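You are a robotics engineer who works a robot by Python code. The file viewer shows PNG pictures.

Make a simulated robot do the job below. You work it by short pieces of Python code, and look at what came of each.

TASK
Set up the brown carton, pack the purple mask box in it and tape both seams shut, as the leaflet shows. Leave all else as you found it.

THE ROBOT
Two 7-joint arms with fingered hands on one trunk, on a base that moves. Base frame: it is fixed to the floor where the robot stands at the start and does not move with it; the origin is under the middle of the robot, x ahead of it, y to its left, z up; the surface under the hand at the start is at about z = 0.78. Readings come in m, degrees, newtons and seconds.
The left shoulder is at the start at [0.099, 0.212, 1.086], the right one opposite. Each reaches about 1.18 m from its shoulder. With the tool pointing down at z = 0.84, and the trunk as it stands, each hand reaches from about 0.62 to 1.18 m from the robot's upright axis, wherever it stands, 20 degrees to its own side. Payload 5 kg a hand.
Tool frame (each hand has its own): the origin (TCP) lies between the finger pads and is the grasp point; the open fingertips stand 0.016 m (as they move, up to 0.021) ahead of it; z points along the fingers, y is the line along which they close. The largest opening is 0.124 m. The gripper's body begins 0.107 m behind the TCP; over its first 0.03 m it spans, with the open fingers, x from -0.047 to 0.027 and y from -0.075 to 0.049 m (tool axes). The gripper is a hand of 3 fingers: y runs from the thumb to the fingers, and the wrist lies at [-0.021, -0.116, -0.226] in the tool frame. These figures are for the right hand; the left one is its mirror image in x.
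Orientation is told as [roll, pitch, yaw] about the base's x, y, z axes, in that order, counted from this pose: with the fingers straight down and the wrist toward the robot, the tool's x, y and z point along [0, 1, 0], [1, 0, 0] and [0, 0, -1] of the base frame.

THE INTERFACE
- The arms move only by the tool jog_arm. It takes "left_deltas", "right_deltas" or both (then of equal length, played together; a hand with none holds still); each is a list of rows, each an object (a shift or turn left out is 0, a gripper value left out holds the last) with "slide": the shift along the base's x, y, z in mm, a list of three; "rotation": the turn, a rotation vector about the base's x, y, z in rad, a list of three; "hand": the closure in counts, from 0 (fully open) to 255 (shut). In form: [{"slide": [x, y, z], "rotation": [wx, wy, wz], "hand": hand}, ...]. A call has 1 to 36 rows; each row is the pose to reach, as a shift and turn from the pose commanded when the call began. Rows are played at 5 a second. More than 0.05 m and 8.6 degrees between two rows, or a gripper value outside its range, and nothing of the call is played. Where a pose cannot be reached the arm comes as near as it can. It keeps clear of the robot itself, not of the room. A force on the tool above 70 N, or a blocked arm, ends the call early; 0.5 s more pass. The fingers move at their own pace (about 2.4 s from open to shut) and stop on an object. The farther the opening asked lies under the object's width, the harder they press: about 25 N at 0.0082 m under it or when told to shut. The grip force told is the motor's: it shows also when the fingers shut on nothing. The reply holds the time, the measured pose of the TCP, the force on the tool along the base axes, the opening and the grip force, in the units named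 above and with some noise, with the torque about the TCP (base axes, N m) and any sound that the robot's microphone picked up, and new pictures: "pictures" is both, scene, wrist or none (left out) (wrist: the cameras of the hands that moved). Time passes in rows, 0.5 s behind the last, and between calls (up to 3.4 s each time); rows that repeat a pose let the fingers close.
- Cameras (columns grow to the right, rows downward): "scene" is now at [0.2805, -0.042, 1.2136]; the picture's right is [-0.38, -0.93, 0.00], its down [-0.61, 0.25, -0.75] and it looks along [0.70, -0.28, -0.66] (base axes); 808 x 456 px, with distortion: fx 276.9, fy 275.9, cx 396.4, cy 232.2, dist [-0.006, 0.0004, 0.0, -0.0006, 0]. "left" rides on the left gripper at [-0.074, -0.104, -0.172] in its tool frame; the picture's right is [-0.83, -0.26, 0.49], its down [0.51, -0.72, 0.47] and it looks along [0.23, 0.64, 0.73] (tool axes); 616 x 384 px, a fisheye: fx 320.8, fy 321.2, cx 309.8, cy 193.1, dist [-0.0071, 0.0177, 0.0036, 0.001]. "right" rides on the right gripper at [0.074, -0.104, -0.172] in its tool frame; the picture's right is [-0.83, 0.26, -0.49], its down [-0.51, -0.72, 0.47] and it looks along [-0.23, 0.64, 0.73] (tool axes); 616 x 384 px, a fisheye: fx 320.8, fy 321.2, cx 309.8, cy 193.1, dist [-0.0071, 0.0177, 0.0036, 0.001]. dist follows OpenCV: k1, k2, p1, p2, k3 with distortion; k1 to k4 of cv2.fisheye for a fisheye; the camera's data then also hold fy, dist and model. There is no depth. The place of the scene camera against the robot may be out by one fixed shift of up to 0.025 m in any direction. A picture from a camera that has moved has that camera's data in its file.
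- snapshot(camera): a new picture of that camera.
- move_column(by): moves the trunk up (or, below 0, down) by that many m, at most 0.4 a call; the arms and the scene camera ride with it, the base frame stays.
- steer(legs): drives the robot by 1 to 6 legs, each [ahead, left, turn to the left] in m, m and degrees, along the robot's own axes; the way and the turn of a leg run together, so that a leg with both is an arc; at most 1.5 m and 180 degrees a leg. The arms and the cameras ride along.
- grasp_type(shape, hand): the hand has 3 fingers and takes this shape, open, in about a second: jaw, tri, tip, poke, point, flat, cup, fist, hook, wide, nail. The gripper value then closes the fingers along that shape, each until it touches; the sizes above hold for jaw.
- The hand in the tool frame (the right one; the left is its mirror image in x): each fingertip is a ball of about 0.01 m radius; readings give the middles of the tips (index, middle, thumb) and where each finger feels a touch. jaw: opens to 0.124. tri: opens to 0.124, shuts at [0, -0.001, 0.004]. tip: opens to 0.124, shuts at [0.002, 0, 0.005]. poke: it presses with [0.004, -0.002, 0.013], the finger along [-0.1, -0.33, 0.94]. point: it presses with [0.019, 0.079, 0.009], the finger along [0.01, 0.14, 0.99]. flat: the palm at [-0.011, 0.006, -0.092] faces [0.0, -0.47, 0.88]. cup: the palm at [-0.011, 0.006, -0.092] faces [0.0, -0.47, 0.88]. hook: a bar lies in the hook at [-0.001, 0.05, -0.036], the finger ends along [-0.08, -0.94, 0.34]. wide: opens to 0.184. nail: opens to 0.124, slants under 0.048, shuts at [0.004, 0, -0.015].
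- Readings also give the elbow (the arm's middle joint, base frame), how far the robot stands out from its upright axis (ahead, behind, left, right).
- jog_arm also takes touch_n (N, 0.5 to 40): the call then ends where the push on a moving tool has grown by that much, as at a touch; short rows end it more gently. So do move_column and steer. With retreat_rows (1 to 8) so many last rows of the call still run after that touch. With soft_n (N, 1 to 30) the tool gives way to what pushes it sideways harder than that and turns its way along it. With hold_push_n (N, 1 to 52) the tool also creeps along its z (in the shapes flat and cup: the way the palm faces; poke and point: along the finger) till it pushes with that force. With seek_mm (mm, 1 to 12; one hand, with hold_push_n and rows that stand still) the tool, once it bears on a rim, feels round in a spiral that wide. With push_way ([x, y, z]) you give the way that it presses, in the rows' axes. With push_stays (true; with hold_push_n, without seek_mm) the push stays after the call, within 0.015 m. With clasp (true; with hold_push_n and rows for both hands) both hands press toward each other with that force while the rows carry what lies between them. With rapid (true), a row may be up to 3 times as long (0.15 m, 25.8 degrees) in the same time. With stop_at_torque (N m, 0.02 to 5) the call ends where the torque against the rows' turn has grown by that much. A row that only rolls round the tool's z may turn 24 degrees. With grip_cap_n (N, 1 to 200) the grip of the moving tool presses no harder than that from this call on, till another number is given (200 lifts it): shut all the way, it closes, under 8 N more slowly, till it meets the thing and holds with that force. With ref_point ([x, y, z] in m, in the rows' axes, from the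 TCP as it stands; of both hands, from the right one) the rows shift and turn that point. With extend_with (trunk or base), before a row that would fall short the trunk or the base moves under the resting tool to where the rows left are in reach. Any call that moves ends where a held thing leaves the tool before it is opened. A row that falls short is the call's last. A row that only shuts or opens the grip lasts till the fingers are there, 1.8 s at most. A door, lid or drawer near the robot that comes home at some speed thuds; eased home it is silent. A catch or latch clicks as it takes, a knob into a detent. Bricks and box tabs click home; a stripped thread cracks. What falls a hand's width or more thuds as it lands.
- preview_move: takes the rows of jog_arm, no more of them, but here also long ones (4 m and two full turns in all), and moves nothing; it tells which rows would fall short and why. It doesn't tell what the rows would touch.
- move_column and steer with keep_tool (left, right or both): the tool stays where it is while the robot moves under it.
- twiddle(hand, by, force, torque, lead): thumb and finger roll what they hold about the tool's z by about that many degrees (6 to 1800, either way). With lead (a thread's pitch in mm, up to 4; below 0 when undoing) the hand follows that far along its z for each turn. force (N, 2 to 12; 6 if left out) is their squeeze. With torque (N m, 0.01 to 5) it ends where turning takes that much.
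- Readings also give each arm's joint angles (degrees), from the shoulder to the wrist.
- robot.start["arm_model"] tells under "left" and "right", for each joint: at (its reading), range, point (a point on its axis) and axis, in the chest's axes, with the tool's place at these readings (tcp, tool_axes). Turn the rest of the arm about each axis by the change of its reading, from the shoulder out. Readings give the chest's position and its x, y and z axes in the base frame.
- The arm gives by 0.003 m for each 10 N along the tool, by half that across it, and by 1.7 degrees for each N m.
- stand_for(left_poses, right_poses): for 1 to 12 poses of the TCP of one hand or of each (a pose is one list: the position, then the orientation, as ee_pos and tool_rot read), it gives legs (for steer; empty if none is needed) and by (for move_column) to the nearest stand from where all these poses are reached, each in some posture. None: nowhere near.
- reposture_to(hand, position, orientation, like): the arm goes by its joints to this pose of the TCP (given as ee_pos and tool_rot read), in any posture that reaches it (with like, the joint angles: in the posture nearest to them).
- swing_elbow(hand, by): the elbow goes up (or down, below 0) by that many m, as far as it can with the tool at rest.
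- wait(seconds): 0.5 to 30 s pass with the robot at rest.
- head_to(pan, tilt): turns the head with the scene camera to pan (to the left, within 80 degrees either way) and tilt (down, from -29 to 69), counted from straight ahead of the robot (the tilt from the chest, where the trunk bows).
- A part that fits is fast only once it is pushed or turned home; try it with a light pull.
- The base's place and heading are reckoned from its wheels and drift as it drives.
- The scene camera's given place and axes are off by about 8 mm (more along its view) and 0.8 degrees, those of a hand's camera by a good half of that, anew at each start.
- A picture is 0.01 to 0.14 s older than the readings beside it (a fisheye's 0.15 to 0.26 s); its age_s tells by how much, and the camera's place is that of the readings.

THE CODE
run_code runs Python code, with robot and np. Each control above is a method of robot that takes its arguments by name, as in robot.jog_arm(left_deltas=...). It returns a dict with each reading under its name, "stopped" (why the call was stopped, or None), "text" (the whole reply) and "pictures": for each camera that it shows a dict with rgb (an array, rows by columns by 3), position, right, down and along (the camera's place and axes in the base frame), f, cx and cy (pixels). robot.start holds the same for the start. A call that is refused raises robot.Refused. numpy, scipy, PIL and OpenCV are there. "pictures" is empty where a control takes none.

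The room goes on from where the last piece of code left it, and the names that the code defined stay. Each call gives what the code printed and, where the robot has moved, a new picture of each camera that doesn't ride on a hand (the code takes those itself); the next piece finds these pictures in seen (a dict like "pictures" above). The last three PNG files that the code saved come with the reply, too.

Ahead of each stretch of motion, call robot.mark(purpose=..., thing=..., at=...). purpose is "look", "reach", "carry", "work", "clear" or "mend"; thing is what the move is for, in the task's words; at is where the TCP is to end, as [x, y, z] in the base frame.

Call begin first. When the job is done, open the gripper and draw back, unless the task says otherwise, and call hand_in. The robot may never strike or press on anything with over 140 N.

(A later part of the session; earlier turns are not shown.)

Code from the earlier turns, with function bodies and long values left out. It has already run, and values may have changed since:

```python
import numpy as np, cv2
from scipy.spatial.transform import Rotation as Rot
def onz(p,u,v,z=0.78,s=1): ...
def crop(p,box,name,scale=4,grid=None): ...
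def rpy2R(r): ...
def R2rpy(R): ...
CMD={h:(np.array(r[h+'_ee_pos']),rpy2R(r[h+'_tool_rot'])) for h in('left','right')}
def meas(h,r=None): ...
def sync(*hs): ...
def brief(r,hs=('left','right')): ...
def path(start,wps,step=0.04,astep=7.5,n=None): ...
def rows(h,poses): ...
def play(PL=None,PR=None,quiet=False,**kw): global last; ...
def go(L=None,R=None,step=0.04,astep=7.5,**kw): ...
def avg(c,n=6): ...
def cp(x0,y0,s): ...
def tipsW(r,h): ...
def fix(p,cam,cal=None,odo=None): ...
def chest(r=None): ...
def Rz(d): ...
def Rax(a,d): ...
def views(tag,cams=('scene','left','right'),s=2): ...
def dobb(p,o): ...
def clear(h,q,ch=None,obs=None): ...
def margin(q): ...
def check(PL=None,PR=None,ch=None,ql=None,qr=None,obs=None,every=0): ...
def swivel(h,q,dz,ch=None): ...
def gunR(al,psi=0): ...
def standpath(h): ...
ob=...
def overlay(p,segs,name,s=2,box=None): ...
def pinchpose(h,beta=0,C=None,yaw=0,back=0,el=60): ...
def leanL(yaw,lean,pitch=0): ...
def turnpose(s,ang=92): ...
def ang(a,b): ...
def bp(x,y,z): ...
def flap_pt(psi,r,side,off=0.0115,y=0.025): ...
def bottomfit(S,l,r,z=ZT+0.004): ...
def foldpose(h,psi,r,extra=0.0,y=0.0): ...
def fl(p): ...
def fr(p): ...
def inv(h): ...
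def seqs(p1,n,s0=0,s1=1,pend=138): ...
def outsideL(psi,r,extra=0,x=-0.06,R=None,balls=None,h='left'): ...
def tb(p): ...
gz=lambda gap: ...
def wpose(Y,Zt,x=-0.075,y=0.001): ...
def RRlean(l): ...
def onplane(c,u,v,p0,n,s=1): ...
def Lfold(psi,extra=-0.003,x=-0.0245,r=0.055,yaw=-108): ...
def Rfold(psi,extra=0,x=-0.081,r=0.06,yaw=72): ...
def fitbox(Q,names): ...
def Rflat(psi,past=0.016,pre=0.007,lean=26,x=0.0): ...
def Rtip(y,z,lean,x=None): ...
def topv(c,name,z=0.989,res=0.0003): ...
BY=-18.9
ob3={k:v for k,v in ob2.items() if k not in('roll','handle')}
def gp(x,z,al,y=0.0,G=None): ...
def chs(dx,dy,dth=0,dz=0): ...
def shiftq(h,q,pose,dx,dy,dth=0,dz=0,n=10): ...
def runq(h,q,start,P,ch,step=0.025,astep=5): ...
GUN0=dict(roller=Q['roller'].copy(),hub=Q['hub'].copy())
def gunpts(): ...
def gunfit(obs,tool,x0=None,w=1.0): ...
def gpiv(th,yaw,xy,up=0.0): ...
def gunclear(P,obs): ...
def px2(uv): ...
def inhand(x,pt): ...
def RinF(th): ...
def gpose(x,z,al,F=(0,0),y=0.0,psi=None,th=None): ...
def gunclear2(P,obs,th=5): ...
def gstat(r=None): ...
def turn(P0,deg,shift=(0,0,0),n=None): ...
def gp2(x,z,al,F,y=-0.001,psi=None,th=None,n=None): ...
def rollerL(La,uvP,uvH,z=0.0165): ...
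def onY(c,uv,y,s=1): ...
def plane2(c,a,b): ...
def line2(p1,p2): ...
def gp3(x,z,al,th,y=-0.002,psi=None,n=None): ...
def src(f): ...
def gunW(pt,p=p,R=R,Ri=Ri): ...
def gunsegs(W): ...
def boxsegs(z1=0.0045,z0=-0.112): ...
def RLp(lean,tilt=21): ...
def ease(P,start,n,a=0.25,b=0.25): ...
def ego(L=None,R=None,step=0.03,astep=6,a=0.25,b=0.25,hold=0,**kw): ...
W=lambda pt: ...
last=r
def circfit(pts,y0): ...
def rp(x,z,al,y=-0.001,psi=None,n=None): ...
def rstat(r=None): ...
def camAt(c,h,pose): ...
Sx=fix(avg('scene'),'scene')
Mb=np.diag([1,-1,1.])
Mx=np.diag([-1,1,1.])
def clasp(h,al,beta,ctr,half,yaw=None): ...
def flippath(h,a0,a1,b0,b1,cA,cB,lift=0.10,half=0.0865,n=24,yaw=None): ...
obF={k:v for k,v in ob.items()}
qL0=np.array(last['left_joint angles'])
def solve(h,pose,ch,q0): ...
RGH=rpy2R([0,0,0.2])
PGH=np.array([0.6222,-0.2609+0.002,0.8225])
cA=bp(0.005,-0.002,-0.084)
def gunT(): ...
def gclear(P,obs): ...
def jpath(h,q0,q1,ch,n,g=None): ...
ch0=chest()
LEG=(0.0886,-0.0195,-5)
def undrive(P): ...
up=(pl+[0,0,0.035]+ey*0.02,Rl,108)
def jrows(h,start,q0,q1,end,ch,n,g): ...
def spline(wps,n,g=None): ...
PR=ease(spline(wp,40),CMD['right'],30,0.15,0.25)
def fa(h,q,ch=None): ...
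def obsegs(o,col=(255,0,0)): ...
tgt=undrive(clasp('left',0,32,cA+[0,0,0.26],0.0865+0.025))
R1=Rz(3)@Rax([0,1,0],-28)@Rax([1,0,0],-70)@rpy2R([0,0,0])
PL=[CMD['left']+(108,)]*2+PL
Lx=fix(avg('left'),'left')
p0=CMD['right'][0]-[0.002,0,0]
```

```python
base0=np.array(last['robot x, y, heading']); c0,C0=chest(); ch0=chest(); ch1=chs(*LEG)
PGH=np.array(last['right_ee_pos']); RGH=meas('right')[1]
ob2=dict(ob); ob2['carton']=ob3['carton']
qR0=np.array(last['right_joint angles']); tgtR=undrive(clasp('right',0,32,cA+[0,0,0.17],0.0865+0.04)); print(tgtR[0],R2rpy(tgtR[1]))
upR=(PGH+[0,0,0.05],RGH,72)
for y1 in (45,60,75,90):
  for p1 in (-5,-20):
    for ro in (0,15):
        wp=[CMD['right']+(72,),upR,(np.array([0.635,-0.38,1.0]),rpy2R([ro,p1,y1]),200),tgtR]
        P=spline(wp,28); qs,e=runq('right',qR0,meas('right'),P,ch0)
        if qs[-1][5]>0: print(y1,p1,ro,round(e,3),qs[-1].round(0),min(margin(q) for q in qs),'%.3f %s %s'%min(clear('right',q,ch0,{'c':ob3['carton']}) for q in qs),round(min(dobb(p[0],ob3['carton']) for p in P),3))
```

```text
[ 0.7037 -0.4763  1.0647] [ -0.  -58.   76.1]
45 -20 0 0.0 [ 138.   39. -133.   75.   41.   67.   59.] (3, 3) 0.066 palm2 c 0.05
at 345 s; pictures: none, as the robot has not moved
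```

```python
qu=runq('right',qR0,meas('right'),[upR],ch0)[0][-1]; qt,e=solve('right',tgtR,ch0,[125,42,-115,75,30,66,62]); print(qu.round(0),qt.round(0),e)
PJ=jrows('right',upR,qu,qt,tgtR,ch0,12,255)
for k,p in enumerate(PJ): print(p[0].round(3),np.round(R2rpy(p[1])),round(dobb(p[0],ob3['carton']),3),fa('right',qu+(qt-qu)*(k+1)/12)[:2])
for y1 in (30,40,50,60):
  for p1 in (-15,-25,-35):
    for ro in (-10,0,10):
        wp=[CMD['right']+(72,),upR,(np.array([0.635,-0.36,0.99]),rpy2R([ro,p1,y1]),200),tgtR]
        P=spline(wp,28); qs,e=runq('right',qR0,meas('right'),P,ch0)
        if qs[-1][5]>0 and e<0.002: print(y1,p1,ro,round(e,3),qs[-1].round(0),min(margin(q) for q in qs),'%.3f %s %s'%min(clear('right',q,ch0,{'c':ob3['carton']}) for q in qs),round(min(dobb(p[0],ob3['carton']) for p in P),3))
```

```text
[ 142.   16. -125.  109.   57.  -54.   99.] [ 130.   44. -117.   75.   28.   62.   66.] 4.1921420905981515e-16
[ 0.651 -0.246  0.883] [ 7. -2.  6.] 0.102 (array([ 0.39,  0.77, -0.5 ]), array([ 0.63,  0.25, -0.74]))
[ 0.677 -0.239  0.9  ] [12. -6. 11.] 0.088 (array([ 0.45,  0.75, -0.48]), array([ 0.63,  0.38, -0.68]))
[ 0.701 -0.237  0.92 ] [ 17. -10.  15.] 0.076 (array([ 0.52,  0.73, -0.45]), array([ 0.63,  0.5 , -0.6 ]))
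[ 0.72  -0.243  0.941] [ 21. -15.  20.] 0.064 (array([ 0.58,  0.69, -0.43]), array([ 0.61,  0.61, -0.51]))
[ 0.736 -0.255  0.964] [ 23. -21.  24.] 0.051 (array([ 0.64,  0.65, -0.4 ]), array([ 0.59,  0.7 , -0.41]))
[ 0.747 -0.272  0.985] [ 25. -28.  29.] 0.036 (array([ 0.7 ,  0.61, -0.38]), array([ 0.56,  0.77, -0.31]))
[ 0.753 -0.296  1.006] [ 25. -34.  34.] 0.022 (array([ 0.75,  0.55, -0.36]), array([ 0.51,  0.83, -0.21]))
[ 0.754 -0.324  1.024] [ 23. -40.  39.] 0.034 (array([ 0.8 ,  0.49, -0.35]), array([ 0.45,  0.88, -0.12]))
[ 0.749 -0.357  1.039] [ 20. -46.  46.] 0.05 (array([ 0.84,  0.43, -0.33]), array([ 0.39,  0.92, -0.05]))
[ 0.739 -0.394  1.051] [ 16. -51.  54.] 0.062 (array([ 0.88,  0.36, -0.32]), array([0.32, 0.95, 0.02]))
[ 0.724 -0.434  1.06 ] [  9. -55.  64.] 0.07 (array([ 0.91,  0.29, -0.31]), array([0.24, 0.97, 0.07]))
[ 0.704 -0.476  1.065] [ -0. -58.  76.] 0.075 (array([ 0.93,  0.21, -0.3 ]), array([0.15, 0.98, 0.11]))
30 -15 -10 0.0 [ 132.   43. -122.   75.   33.   64.   63.] (15, 3) 0.066 palm2 c 0.057
30 -15 0 0.0 [ 138.   39. -133.   75.   42.   67.   58.] (6, 3) 0.065 palm2 c 0.056
30 -15 10 0.0 [ 139.   39. -135.   75.   43.   68.   58.] (1, 3) 0.064 palm2 c 0.053
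30 -25 -10 0.0 [114.  46. -90.  75.   6.  59.  80.] (19, 3) 0.066 palm2 c 0.052
30 -25 0 0.0 [ 120.   46. -101.   75.   15.   60.   74.] (21, 3) 0.066 palm2 c 0.051
30 -25 10 0.0 [ 126.   45. -111.   75.   23.   61.   69.] (21, 3) 0.066 palm2 c 0.049
30 -35 -10 0.0 [ 94.  42. -55.  75. -23.  61.  98.] (19, 4) 0.066 palm2 c 0.048
30 -35 0 0.0 [101.  45. -68.  75. -11.  59.  91.] (21, 3) 0.066 palm2 c 0.047
30 -35 10 0.0 [108.  46. -80.  75.  -2.  58.  84.] (21, 3) 0.066 palm2 c 0.046
40 -15 -10 0.0 [ 137.   40. -130.   75.   39.   66.   60.] (9, 3) 0.066 palm2 c 0.049
40 -15 0 0.0 [ 138.   39. -134.   75.   42.   67.   58.] (2, 3) 0.066 palm2 c 0.049
40 -25 -10 0.0 [ 121.   46. -102.   75.   16.   60.   73.] (20, 3) 0.066 palm2 c 0.047
40 -25 0 0.0 [ 128.   44. -115.   75.   26.   62.   67.] (21, 3) 0.066 palm2 c 0.047
40 -25 10 0.0 [ 135.   41. -127.   75.   37.   65.   61.] (12, 3) 0.066 palm2 c 0.046
40 -35 -10 0.0 [103.  45. -71.  75.  -9.  59.  89.] (21, 3) 0.066 palm2 c 0.046
40 -35 0 0.0 [111.  46. -85.  75.   2.  58.  82.] (21, 3) 0.066 palm2 c 0.046
40 -35 10 0.0 [119.  46. -99.  75.  13.  59.  75.] (21, 3) 0.066 palm2 c 0.045
50 -15 -10 0.0 [ 139.   38. -137.   75.   44.   68.   57.] (2, 3) 0.066 palm2 c 0.046
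50 -25 -10 0.0 [ 128.   44. -114.   75.   25.   62.   68.] (19, 3) 0.066 palm2 c 0.045
50 -25 0 0.0 [ 135.   41. -128.   75.   37.   65.   61.] (12, 3) 0.066 palm2 c 0.045
50 -25 10 0.0 [ 138.   39. -134.   75.   42.   67.   58.] (3, 3) 0.066 palm2 c 0.045
50 -35 -10 0.0 [111.  46. -85.  75.   2.  58.  82.] (21, 3) 0.066 palm2 c 0.045
50 -35 0 0.0 [ 120.   46. -101.   75.   15.   60.   74.] (21, 3) 0.066 palm2 c 0.045
50 -35 10 0.0 [ 129.   44. -117.   75.   28.   62.   66.] (21, 3) 0.066 palm2 c 0.044
60 -25 -10 0.0 [ 134.   42. -125.   75.   35.   64.   62.] (14, 3) 0.066 palm2 c 0.044
60 -25 0 0.0 [ 139.   38. -136.   75.   44.   68.   57.] (2, 3) 0.066 palm2 c 0.044
60 -35 -10 0.0 [119.  46. -99.  75.  13.  59.  75.] (21, 3) 0.066 palm2 c 0.044
60 -35 0 0.0 [ 129.   44. -117.   75.   28.   62.   66.] (21, 3) 0.066 palm2 c 0.045
60 -35 10 0.0 [ 139.   38. -136.   75.   44.   68.   57.] (4, 3) 0.066 palm2 c 0.045
at 345 s; pictures: none, as the robot has not moved
```

```python
upR=(PGH+[0,0,0.045],RGH,75)
wp=[CMD['right']+(75,),upR,(np.array([0.605,-0.34,0.99]),rpy2R([0,-25,33]),255),tgtR]
PR=[CMD['right']+(75,)]*2+ease(spline(wp,40),CMD['right'],20,0.2,0.25)
def fingerclear(h,P,gap0,obs,full=0.184):
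    gap=gap0; m=1 if h=='right' else -1; out=[]
    for i,(p,R,g) in enumerate(P):
        if g is not None: want=full*(1-g/255); gap+=np.clip(want-gap,-0.011,0.011)
        y=gap/2+0.008; pts=[(0.009,y,0.005),(-0.016,y,0.005),(0,-y,0.004),(0.009,0.03+y*0.7,-0.045),(-0.016,0.03+y*0.7,-0.045),(0,-0.02-y*0.6,-0.05)]
        out.append(min((dobb(p+R@(np.array(t)*[m,1,1]),o)-0.012,k,i) for t in pts for k,o in obs.items()))
    return min(out)
print(fingerclear('right',PR,0.11,{'carton':ob3['carton']})); o=check(None,PR,obs=ob3)
print(max(np.degrees(Rot.from_matrix(b[1]@a[1].T).magnitude()) for a,b in zip(PR,PR[1:])),[ (round(p[0][2],3),p[2]) for p in PR[:10]])
robot.mark(purpose='clear',thing='tape gun',at=[float(x) for x in tgtR[0]])
r=play(None,PR)
```

```text
(np.float64(0.031138344163868476), 'carton', 1)
right n 22 err 0.0000@6 clear 0.066 palm2-carton@3 margin (20, 3) @ 0 qend [ 120.   46. -101.   75.   15.   60.   74.] elbow [ 0.24 -0.83  1.17]
mutual 0.234 palm2 palm2
8.437631428167416 [(np.float64(0.821), 75), (np.float64(0.821), 75), (np.float64(0.827), 75), (np.float64(0.841), 75), (np.float64(0.863), 255), (np.float64(0.891), 255), (np.float64(0.917), 255), (np.float64(0.939), 255), (np.float64(0.957), 255), (np.float64(0.972), 255)]
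t 350.5 stopped: None
  right [0.7049, -0.4755, 1.0637] [0.3, -58.3, 75.7] F [0.0, 0.4, 0.4] T [-0.02, 0.02, 0.02] gap 0.0575 gf 0.0 q [120.1, 45.8, -101.0, 74.7, 15.7, 59.7, 73.5] el [0.2427, -0.828, 1.1713]
  > right joints allow a turn about the tool's z of: [100.0, -280.0]
at 351 s; pictures: scene
```

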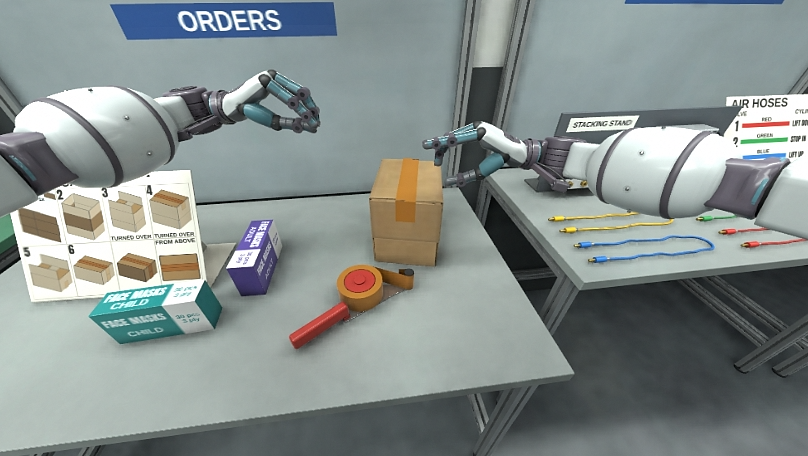

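```python
S_pre=fix(avg('scene'),'scene'); crop(S_pre,(320,140,460,320),'o2.png',7,grid=20)
robot.mark(purpose='reach',thing='brown carton (to turn it upright)',at=[float(x) for x in clasp('right',0,32,cA,0.0865)[0]])
r=robot.steer(legs=[[0.09,0,-5]]); last=r; sync(); brief(r); print(r['robot x, y, heading'],r['chest position'],r['right_fingertips'])
Sx=fix(avg('scene'),'scene'); crop(Sx,(300,140,440,320),'o1.png',7,grid=20)
```

```text
t 354.9 stopped: None
  left [0.8515, -0.2994, 1.1582] [0.5, -58.0, -109.3] F [0.1, 0.8, -0.2] T [-0.01, -0.07, 0.06] gap 0.0 gf 25.1 q [120.1, 44.3, -88.7, 60.8, 4.2, 77.1, 88.8] el [0.5615, 0.135, 1.1779]
  right [0.7647, -0.5634, 1.0657] [0.2, -58.3, 70.8] F [-1.3, 0.7, 0.1] T [-0.05, 0.0, -0.01] gap 0.0249 gf 0.1 q [120.2, 45.8, -101.0, 74.7, 15.7, 59.6, 73.6] el [0.2743, -0.8762, 1.1721]
[-0.0144, -0.2488, -15.4] [0.0512, -0.265, 1.1927] [[0.0072, 0.0603, 0.0067], [-0.0164, 0.0063, 0.0053], [-0.0003, -0.007, 0.0026]]
at 355 s; pictures: scene, o2.png, o1.png
```

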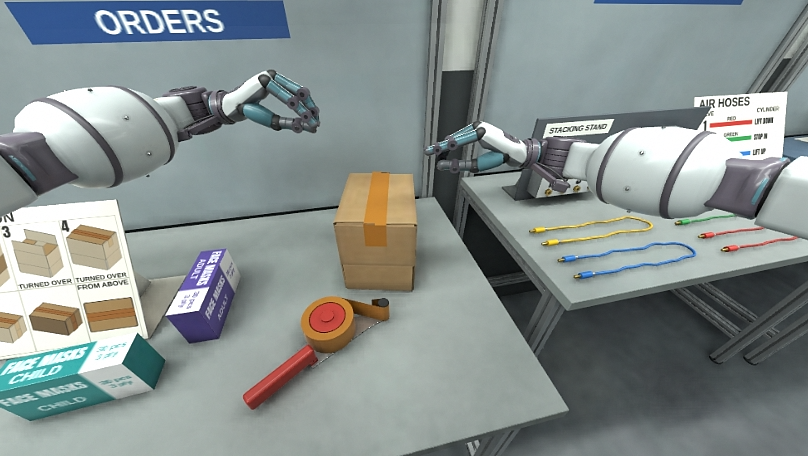

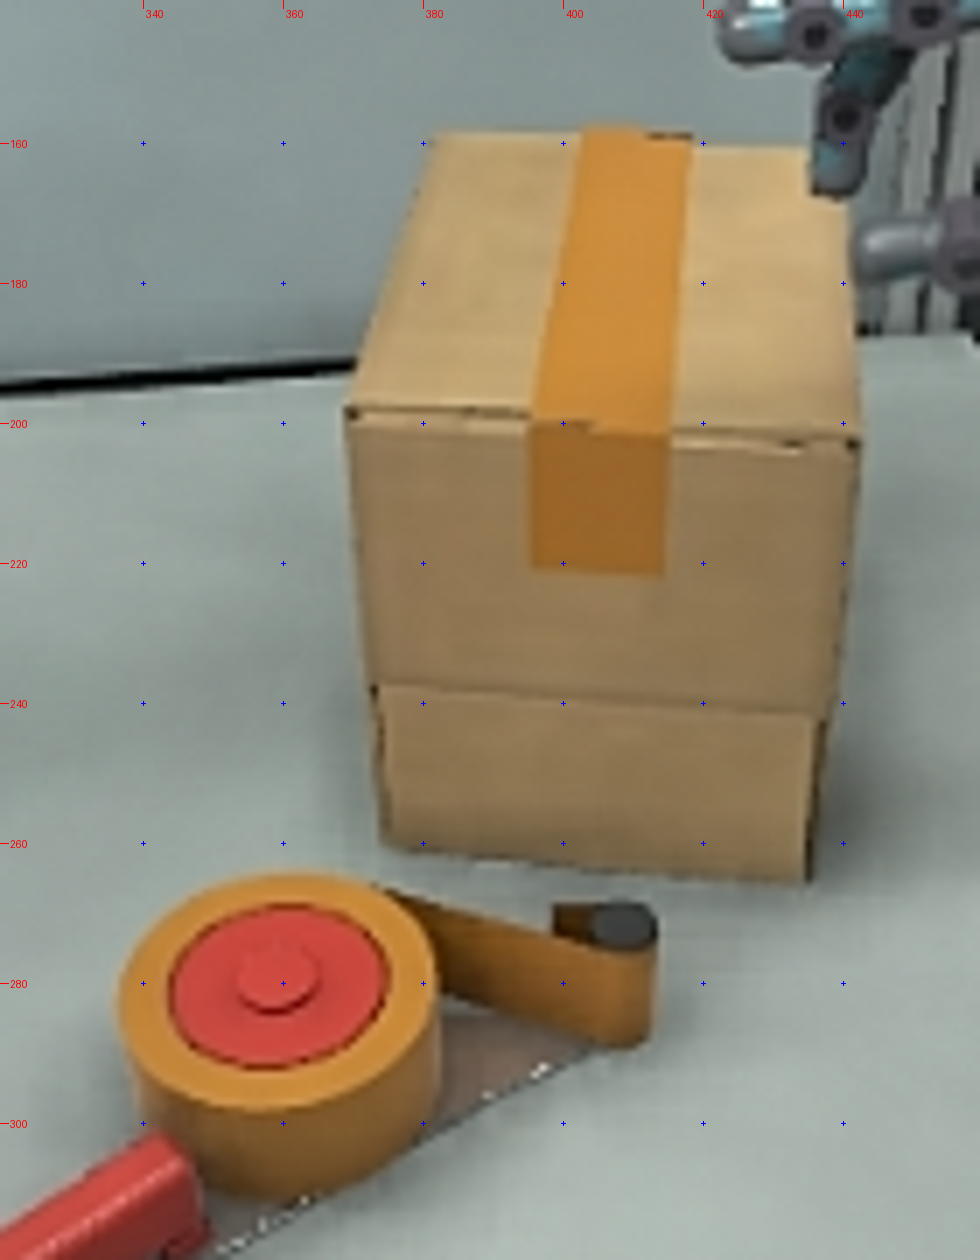

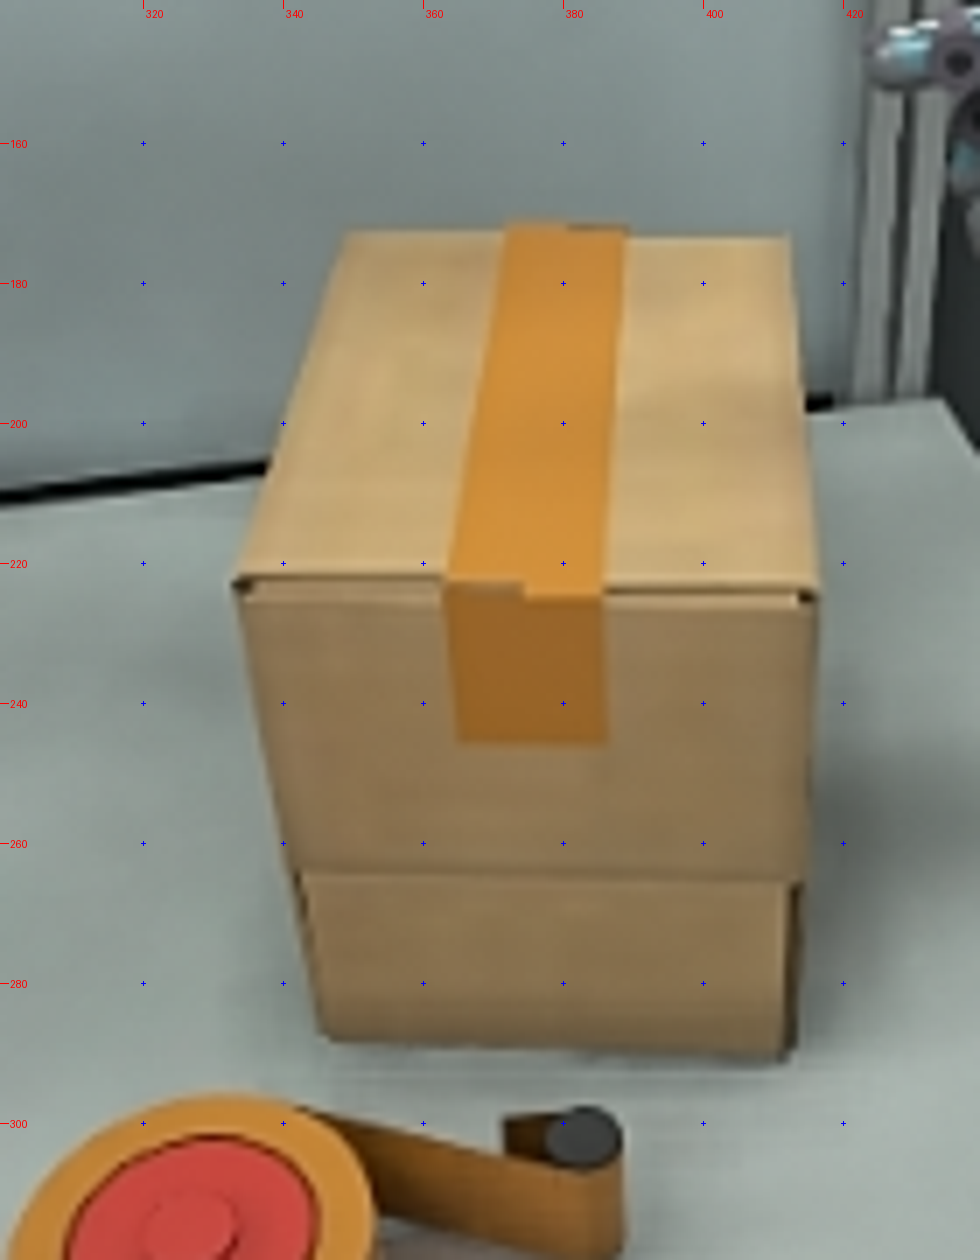

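```python
c=cp(300,140,7); c2=cp(320,140,7)
Q={n:onz(Sx,*c(*uv),z=0.989) for n,uv in dict(NLh=(234,575),NRh=(821,587),FLh=(347,231),FRh=(791,236)).items()}
print({k:tb(v).round(4) for k,v in Q.items()}); cc,th,res=fitbox(Q,list(Q)); print(cc,th,res)
Q2={n:onz(S_pre,*c2(*uv),z=0.989) for n,uv in dict(NLh=(345,402),NRh=(862,434),FLh=(435,131)).items()}; print({k:tb(v).round(4) for k,v in Q2.items()})
for nm,a,b,z in (('roller',(584,1137),(624,925),0.8378),('hub',(190,1226),(278,974),0.8407)): print(nm,onz(Sx,*c(*a),z=z).round(4),onz(S_pre,*c2(*b),z=z).round(4),GUN0[nm])
print('tape end',tb(onplane(Sx,*c(533,743),Q['NLh'],Rz(BY-2)[:,0])).round(4))
overlay(Sx,obsegs(ob3['leaf'])+obsegs(ob3['purple'],(0,255,0))+obsegs(ob3['teal'],(0,0,255)),'o1.png',s=5,box=(0,180,280,430))
```

```text
{'NLh': array([-0.1086,  0.0842,  0.0045]), 'NRh': array([-0.1072, -0.0918,  0.0045]), 'FLh': array([0.129 , 0.0953, 0.0045]), 'FRh': array([ 0.1311, -0.0812,  0.0045])}
[ 0.8256 -0.4264] -17.003799613452117 [[-0.004   0.0012]
 [ 0.0012  0.0027]
 [-0.0009 -0.0031]
 [ 0.0037 -0.0009]]
{'NLh': array([-0.1056,  0.0854,  0.0045]), 'NRh': array([-0.1043, -0.0899,  0.0045]), 'FLh': array([0.13  , 0.0977, 0.0045])}
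roller [ 0.6239 -0.3839  0.8378] [ 0.6249 -0.3833  0.8378] [ 0.6208 -0.3818  0.8378]
hub [ 0.6223 -0.2637  0.8407] [ 0.6225 -0.2633  0.8407] [ 0.6222 -0.2609  0.8407]
tape end [-0.1116 -0.0032 -0.0559]
at 355 s; pictures: o1.png
```

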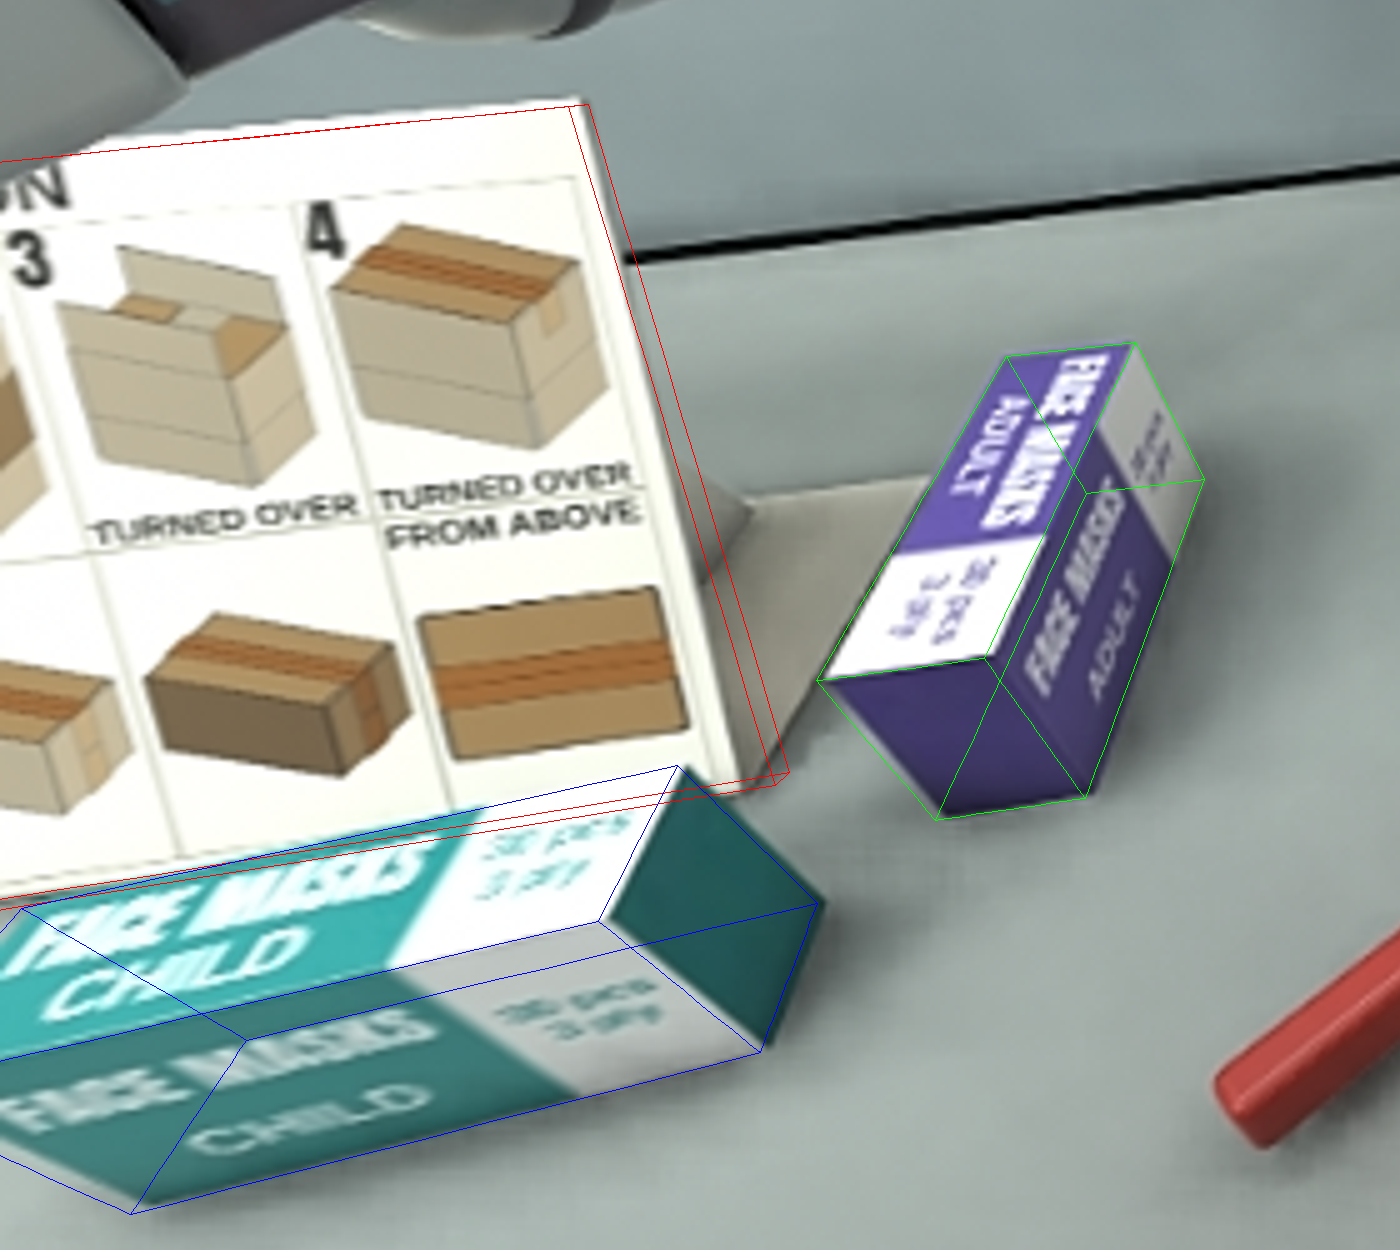

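```python
BC=np.array([0.8256,-0.4264,0.9845]); BY=-16.4; ex,ey=Rz(BY)[:,0],Rz(BY)[:,1]
base0=np.array(last['robot x, y, heading']); c0,C0=chest(); ch0=chest()
qL0=np.array(last['left_joint angles']); qR0=np.array(last['right_joint angles'])
cA=bp(-0.005,0,-0.082); cB=np.array([0.80,-0.437,0.78+0.0865+0.008]); HW=0.0875
def flip2(h,n=30,b1=10,lift=0.09):
    P=[]
    for k in range(1,n+1):
        s=k/n; z=lift*min(1,np.sin(np.pi*s)*1.9); u=np.clip((s-0.05)/0.88,0,1); u=0.75*u+0.25*(3*u*u-2*u**3)
        P.append(clasp(h,-180*u,32+(b1-32)*u,cA+(cB-cA)*u+[0,0,z],HW))
    return P
for el in (0,0.04,0.07):
  for h,q0 in (('left',qL0),('right',qR0)):
    if h=='right' and el: continue
    q=swivel(h,q0,el) if el else q0
    A_=[clasp(h,0,32,cA+[0,0,0.10],HW+0.022),clasp(h,0,32,cA,HW+0.012),clasp(h,0,32,cA,HW)]
    qa,ea=runq(h,q,meas(h),A_,ch0); qb,eb=runq(h,qa[-1],A_[-1][:2],flip2(h),ch0)
    print(h,el,q.round(0),'err %.3f %.3f'%(ea,eb),'start',qa[-1].round(0),'%.3f %s-%s'%min(clear(h,x,ch0,obF) for x in qa),'%.3f %s-%s'%clear(h,qa[-1],ch0,obF),'end',qb[-1].round(0),'%.3f %s-%s %d'%min(clear(h,x,ch0,obF)+(i,) for i,x in enumerate(qb)),min(margin(x) for x in np.r_[qa,qb]))
P=flip2('right'); print(max(np.degrees(Rot.from_matrix(b[1]@a[1].T).magnitude()) for a,b in zip(P,P[1:])))
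```

```text
left 0 [120.  44. -89.  61.   4.  77.  89.] err 0.000 0.000 start [103.  38. -90.  52.   4.  79.  71.] 0.009 f15-purple 0.009 f15-purple end [ 91.  44. -67.  71. -47.  68. -85.] 0.017 f18-purple 54 (24, 6)
right 0 [ 120.   46. -101.   75.   16.   60.   74.] err 0.000 0.000 start [ 108.   36. -101.   62.   16.   66.   64.] 0.103 wr2-table2 0.103 wr2-table end [ 97.  44. -79.  77. -41.  56. -83.] 0.031 palm2-table 54 (36, 6)
left 0.04 [ 127.   44. -103.   61.   15.   78.   83.] err 0.000 0.000 start [ 109.   38. -104.   52.   15.   80.   65.] 0.013 f18-leaf 0.022 f15-purple end [ 99.  46. -81.  71. -37.  64. -90.] 0.023 f18-leaf 4 (25, 6)
left 0.07 [ 133.   42. -115.   61.   23.   79.   79.] err 0.000 0.000 start [ 113.   36. -115.   52.   24.   81.   61.] 0.018 f18-leaf 0.028 f08-purple end [105.  46. -92.  71. -29.  61. -94.] 0.028 f18-leaf 4 (25, 6)
7.725625659233779
at 355 s; pictures: none, as the robot has not moved
```

```python
robot.mark(purpose='reach',thing='brown carton (to turn it upright)',at=[float(x) for x in clasp('left',0,32,cA,HW)[0]])
r=robot.swing_elbow(hand='left',by=0.09); last=r; print(r['left_joint angles'],r['left_elbow'])
def appr(h,g0):
    wp=[CMD[h]+(g0,),clasp(h,0,32,cA+[0,0,0.115],HW+0.017)[:2]+(g0,),clasp(h,0,32,cA+[0,0,0.04],HW+0.012),clasp(h,0,32,cA,HW+0.006)]
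    return ease(path(CMD[h],wp[1:],0.02,4),CMD[h],12)
PL=appr('left',255); PR=appr('right',255); PR[0]=PR[0][:2]+(215,)
o=check(PL,PR,obs=obF)
cl=min(clear('left',q,None,obF)[0] for q in o['left'])
if cl>0.018:
    r=play(PL+[PL[-1]]*2,PR+[PR[-1]]*2); print(r['left_fingertips'],r['right_fingertips']); print([tb(t).round(4) for t in tipsW(r,'left')+tipsW(r,'right')])
    V=views('a')
```

```text
[136.5, 41.0, -122.0, 60.9, 28.5, 80.8, 75.9] [0.559, 0.1158, 1.2637]
left n 12 err 0.0000@10 clear 0.024 f18-leaf@7 margin (25, 3) @ 0 qend [ 116.   36. -122.   53.   30.   82.   59.] elbow [0.58 0.07 1.13]
right n 12 err 0.0000@7 clear 0.104 cam-table@11 margin (45, 3) @ 7 qend [ 108.   37. -102.   62.   16.   67.   63.] elbow [ 0.33 -0.83  1.08]
mutual 0.318 palm2 palm2
t 360.7 stopped: None
  left [0.8512, -0.3151, 0.8955] [-0.4, -58.3, -105.9] F [0.0, -0.4, 0.1] T [0.01, -0.01, 0.01] gap 0.0 gf 24.9 q [114.7, 35.4, -120.6, 51.1, 29.0, 83.0, 59.6] el [0.5828, 0.0708, 1.125]
  right [0.7869, -0.5338, 0.8951] [0.2, -57.8, 73.3] F [-0.6, -0.3, 0.8] T [0.02, -0.02, -0.02] gap 0.0 gf 24.8 q [107.0, 36.1, -100.4, 60.8, 14.6, 67.0, 64.0] el [0.3282, -0.8194, 1.0831]
  > left_mean force: [-0.1, 0.23, 0.06]
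  > right_mean force: [-0.26, -0.07, -0.11]
  > left joints allow a turn about the tool's z of: [50.0, -100.0]
  > right joints allow a turn about the tool's z of: [120.0, -360.0]
[[-0.0046, 0.0076, 0.0053], [0.0157, 0.0036, 0.0026], [0.0024, -0.0041, 0.0024]] [[0.008, 0.0075, 0.0042], [-0.0161, 0.0031, 0.0026], [-0.0003, -0.0031, 0.002]]
[array([-0.0114,  0.1055, -0.0853]), array([ 0.0089,  0.1099, -0.0874]), array([-0.0045,  0.1141, -0.0938]), array([-0.0148, -0.1064, -0.0853]), array([ 0.0093, -0.1101, -0.0882]), array([-0.0065, -0.1139, -0.0931])]
at 362 s; pictures: scene, s_a.png, l_a.png, r_a.png
```

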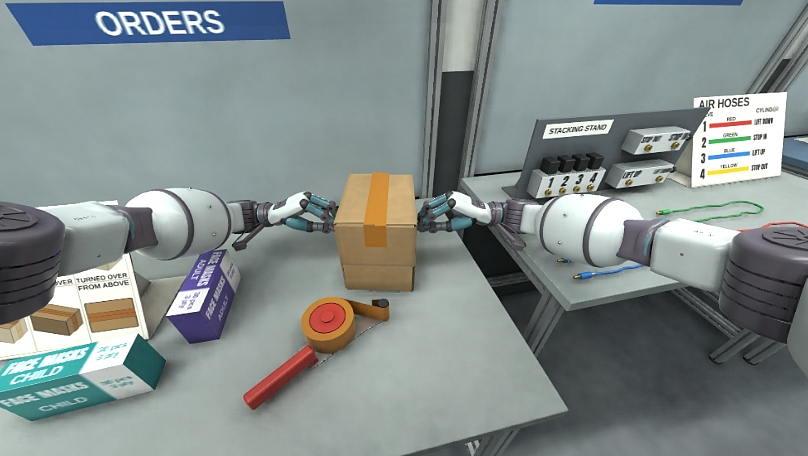

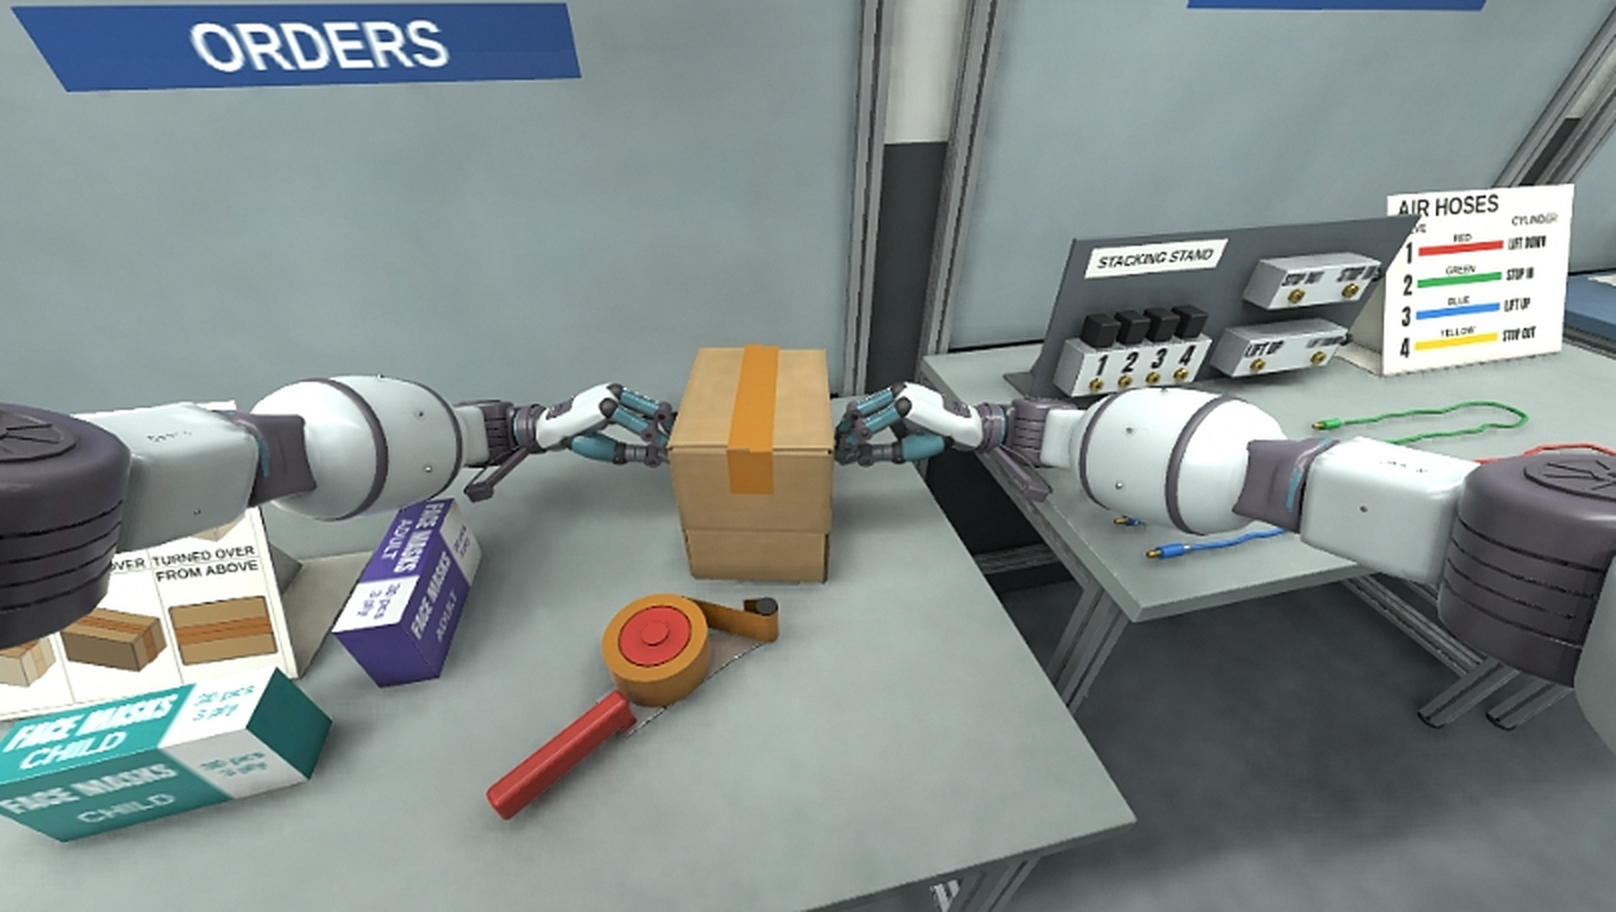

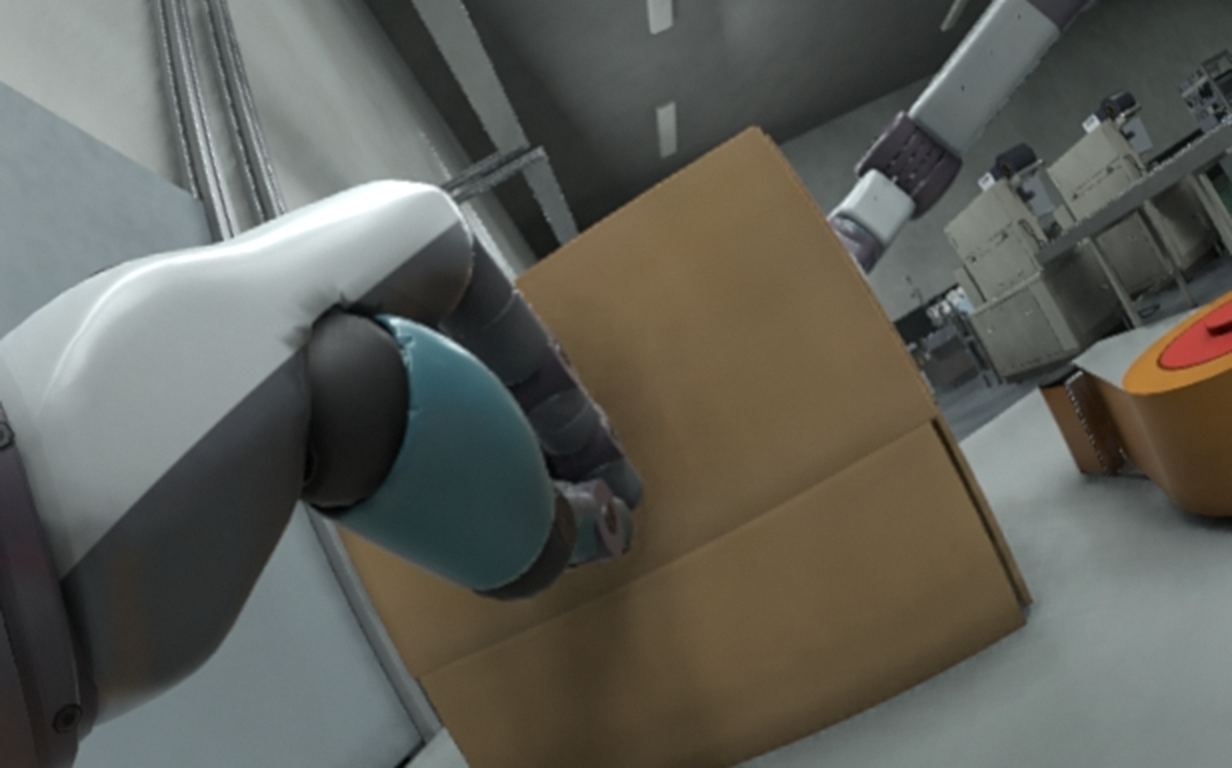

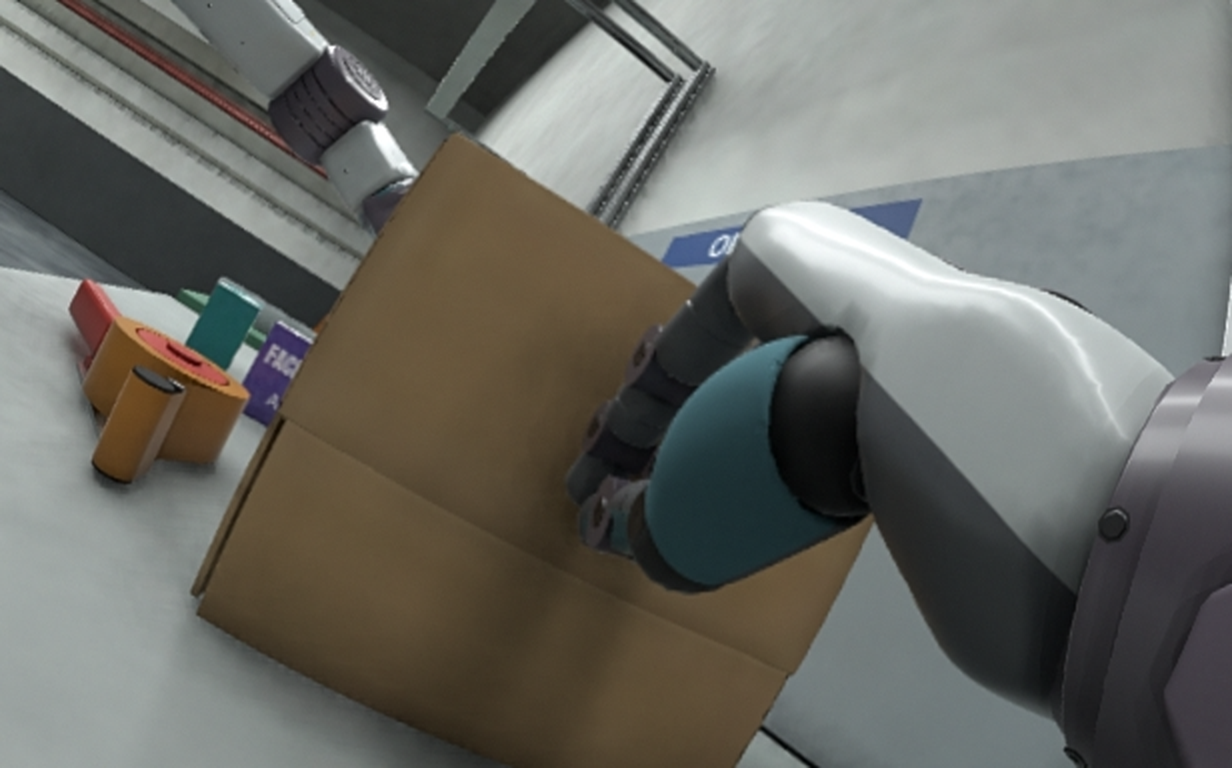

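```python
def clasp(h,al,beta,ctr,half,yaw=None,gam=6):
    yaw=BY if yaw is None else yaw
    Rb=gunR(al,0)@Rax([0,1,0],gam)@Rax([1,0,0],beta); t=np.array([-0.004,0.0055,0.0035]); d=np.array([0,1.,0])
    pos=-d*(half+0.010)-Rb@t
    if h=='left': Rb=Mb@Rb@Mx; pos=Mb@pos
    return (ctr+Rz(yaw)@pos,Rz(yaw)@Rb,255)
cA=bp(-0.002,0,-0.085); cB=np.array([0.80,-0.437,0.78+0.0895+0.010])
P=clasp('right',0,32,cA,HW); print([tb(P[0]+P[1]@np.array(t)).round(4) for t in last['right_fingertips']])
for h in ('left','right'):
    q0=np.array(last[h+'_joint angles']); qb,eb=runq(h,q0,meas(h),[clasp(h,0,32,cA,HW)]+flip2(h),None)
    print(h,'err %.3f'%eb,qb[2].round(0),'end',qb[-1].round(0),'%.3f %s-%s %d'%min(clear(h,x,None,obF)+(i,) for i,x in enumerate(qb)),'%.3f %s-%s'%clear(h,qb[-1],None,{'p':obF['purple']}),min(margin(x) for x in qb))
print(robot.preview_move(left_deltas=rows('left',flip2('left')),right_deltas=rows('right',flip2('right')))['text'].split('\n')[0])
```

```text
[array([-0.0141, -0.0971, -0.0837]), array([ 0.0102, -0.0983, -0.0866]), array([-0.0051, -0.1037, -0.0915])]
left err 0.000 [ 115.   31. -121.   45.   27.   90.   63.] end [108.  49. -98.  77. -24.  51. -93.] 0.030 wr1-purple 56 0.030 wr1-p (24, 6)
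right err 0.000 [ 109.   32. -101.   55.   13.   75.   67.] end [ 97.  46. -80.  82. -43.  48. -78.] 0.031 palm2-table 56 0.563 palm2-p (39, 6)
every row is in reach
at 362 s; pictures: scene
```

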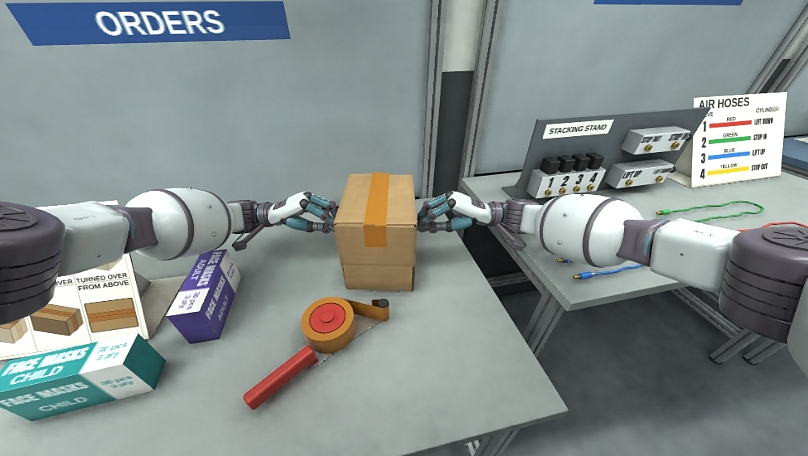

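```python
robot.mark(purpose='reach',thing='brown carton (clasp it to turn it upright)',at=[float(x) for x in clasp('right',0,32,cA,HW)[0]])
NL_,NR_=clasp('left',0,32,cA,HW+0.001),clasp('right',0,32,cA,HW+0.001)
r=go(L=[NL_+(3,)],R=[NR_+(3,)],quiet=True); print(r['left_ft_force'],r['right_ft_force'])
r=play([NL_]*7,[NR_]*7,hold_push_n=13,clasp=True); print([tb(t).round(4) for t in tipsW(r,'left')+tipsW(r,'right')])
```

```text
[1.5, 4.3, 1.7] [-1.6, -3.7, -0.1]
t 364.4 stopped: None
  left [0.8521, -0.3241, 0.8956] [-0.1, -58.3, -112.4] F [3.3, 12.7, 1.4] T [-0.15, 0.06, 0.02] gap 0.0 gf 24.7 q [112.9, 30.0, -120.1, 41.5, 27.4, 91.7, 62.7] el [0.5897, 0.0272, 1.1079]
  right [0.7937, -0.5265, 0.8978] [-0.1, -58.2, 79.5] F [-3.6, -11.6, 0.8] T [0.09, -0.09, -0.08] gap 0.0 gf 25.3 q [107.2, 31.0, -100.8, 52.3, 12.9, 75.9, 66.5] el [0.3584, -0.7917, 1.0775]
  > left_mean force: [3.13, 10.58, 1.09]
  > left_touch: [-, [0.0178, 0.0258, 0.0024], -]
  > right_mean force: [-3.27, -10.5, 1.0]
  > right_touch: [-, [-0.0172, 0.0253, 0.003], -]
  > left joints allow a turn about the tool's z of: [30.0, -100.0]
  > right joints allow a turn about the tool's z of: [110.0, -260.0]
[array([-0.0088,  0.0994, -0.0856]), array([ 0.0123,  0.0999, -0.088 ]), array([ 0.0002,  0.1058, -0.0946]), array([-0.0124, -0.0992, -0.0837]), array([ 0.0125, -0.1001, -0.0876]), array([-0.0026, -0.1042, -0.0915])]
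at 365 s; pictures: scene
```

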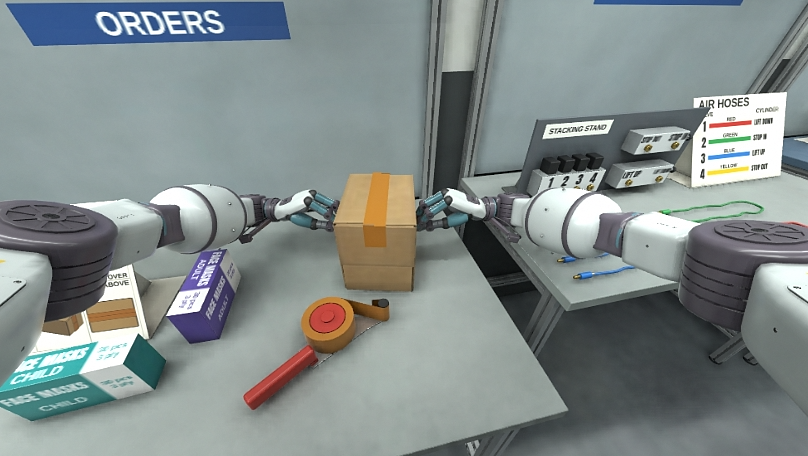

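```python
CMD['left']=NL_[:2]; CMD['right']=NR_[:2]
def flip3(h,n=30):
    P=[]
    for k in range(1,n+1):
        s=k/n; z=np.interp(s,[0,0.07,0.2,0.35,0.75,1],[0,0.02,0.07,0.088,0.085,0.045]); u=np.clip((s-0.06)/0.94,0,1); u=0.72*u+0.28*(3*u*u-2*u**3)
        P.append(clasp(h,-180*u,32+(10-32)*u,cA+(cB-[0,0,0.01]-cA)*u+[0,0,z],HW+0.001))
    return P
PL,PR=flip3('left'),flip3('right'); o=check(PL,PR,obs=obF)
print(max(np.degrees(Rot.from_matrix(b[1]@a[1].T).magnitude()) for a,b in zip(PR,PR[1:])))
robot.mark(purpose='carry',thing='brown carton (turn it upright)',at=[float(x) for x in PR[-1][0]])
if min(clear('left',q,None,obF)[0] for q in o['left'])>0.02:
    r=play(PL+[PL[-1]]*2,PR+[PR[-1]]*2,hold_push_n=13,clasp=True); NL_,NR_=PL[-1],PR[-1]
    V=views('a')
```

```text
left n 30 err 0.0000@1 clear 0.040 f18-leaf@13 margin (25, 6) @ 0 qend [111.  50. -98.  79. -25.  52. -90.] elbow [0.53 0.18 1.12]
right n 30 err 0.0000@0 clear 0.066 palm2-table@29 margin (38, 6) @ 13 qend [ 99.  47. -80.  84. -44.  48. -75.] elbow [ 0.24 -0.88  1.06]
mutual 0.300 palm2 palm2
7.2345426864251445
t 371.2 stopped: None
  left [0.8336, -0.3389, 0.917] [179.6, 80.3, -100.3] F [3.4, 11.1, -0.2] T [0.05, -0.03, 0.0] gap 0.0 gf 25.2 q [104.5, 50.0, -87.8, 78.9, -33.5, 53.6, -85.1] el [0.5282, 0.179, 1.0922]
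  right [0.7769, -0.5376, 0.9177] [-178.6, 80.5, 68.8] F [-3.6, -11.3, -0.4] T [0.02, 0.02, -0.02] gap 0.0 gf 25.6 q [94.7, 46.4, -73.0, 83.7, -49.6, 50.6, -71.4] el [0.2408, -0.8691, 1.0394]
  > left_mean force: [4.13, 12.07, -0.24]
  > right_mean force: [-3.54, -12.05, -0.7]
  > left joints allow a turn about the tool's z of: [90.0, -80.0]
  > right joints allow a turn about the tool's z of: [320.0, -100.0]
at 373 s; pictures: scene, s_a.png, l_a.png, r_a.png
```

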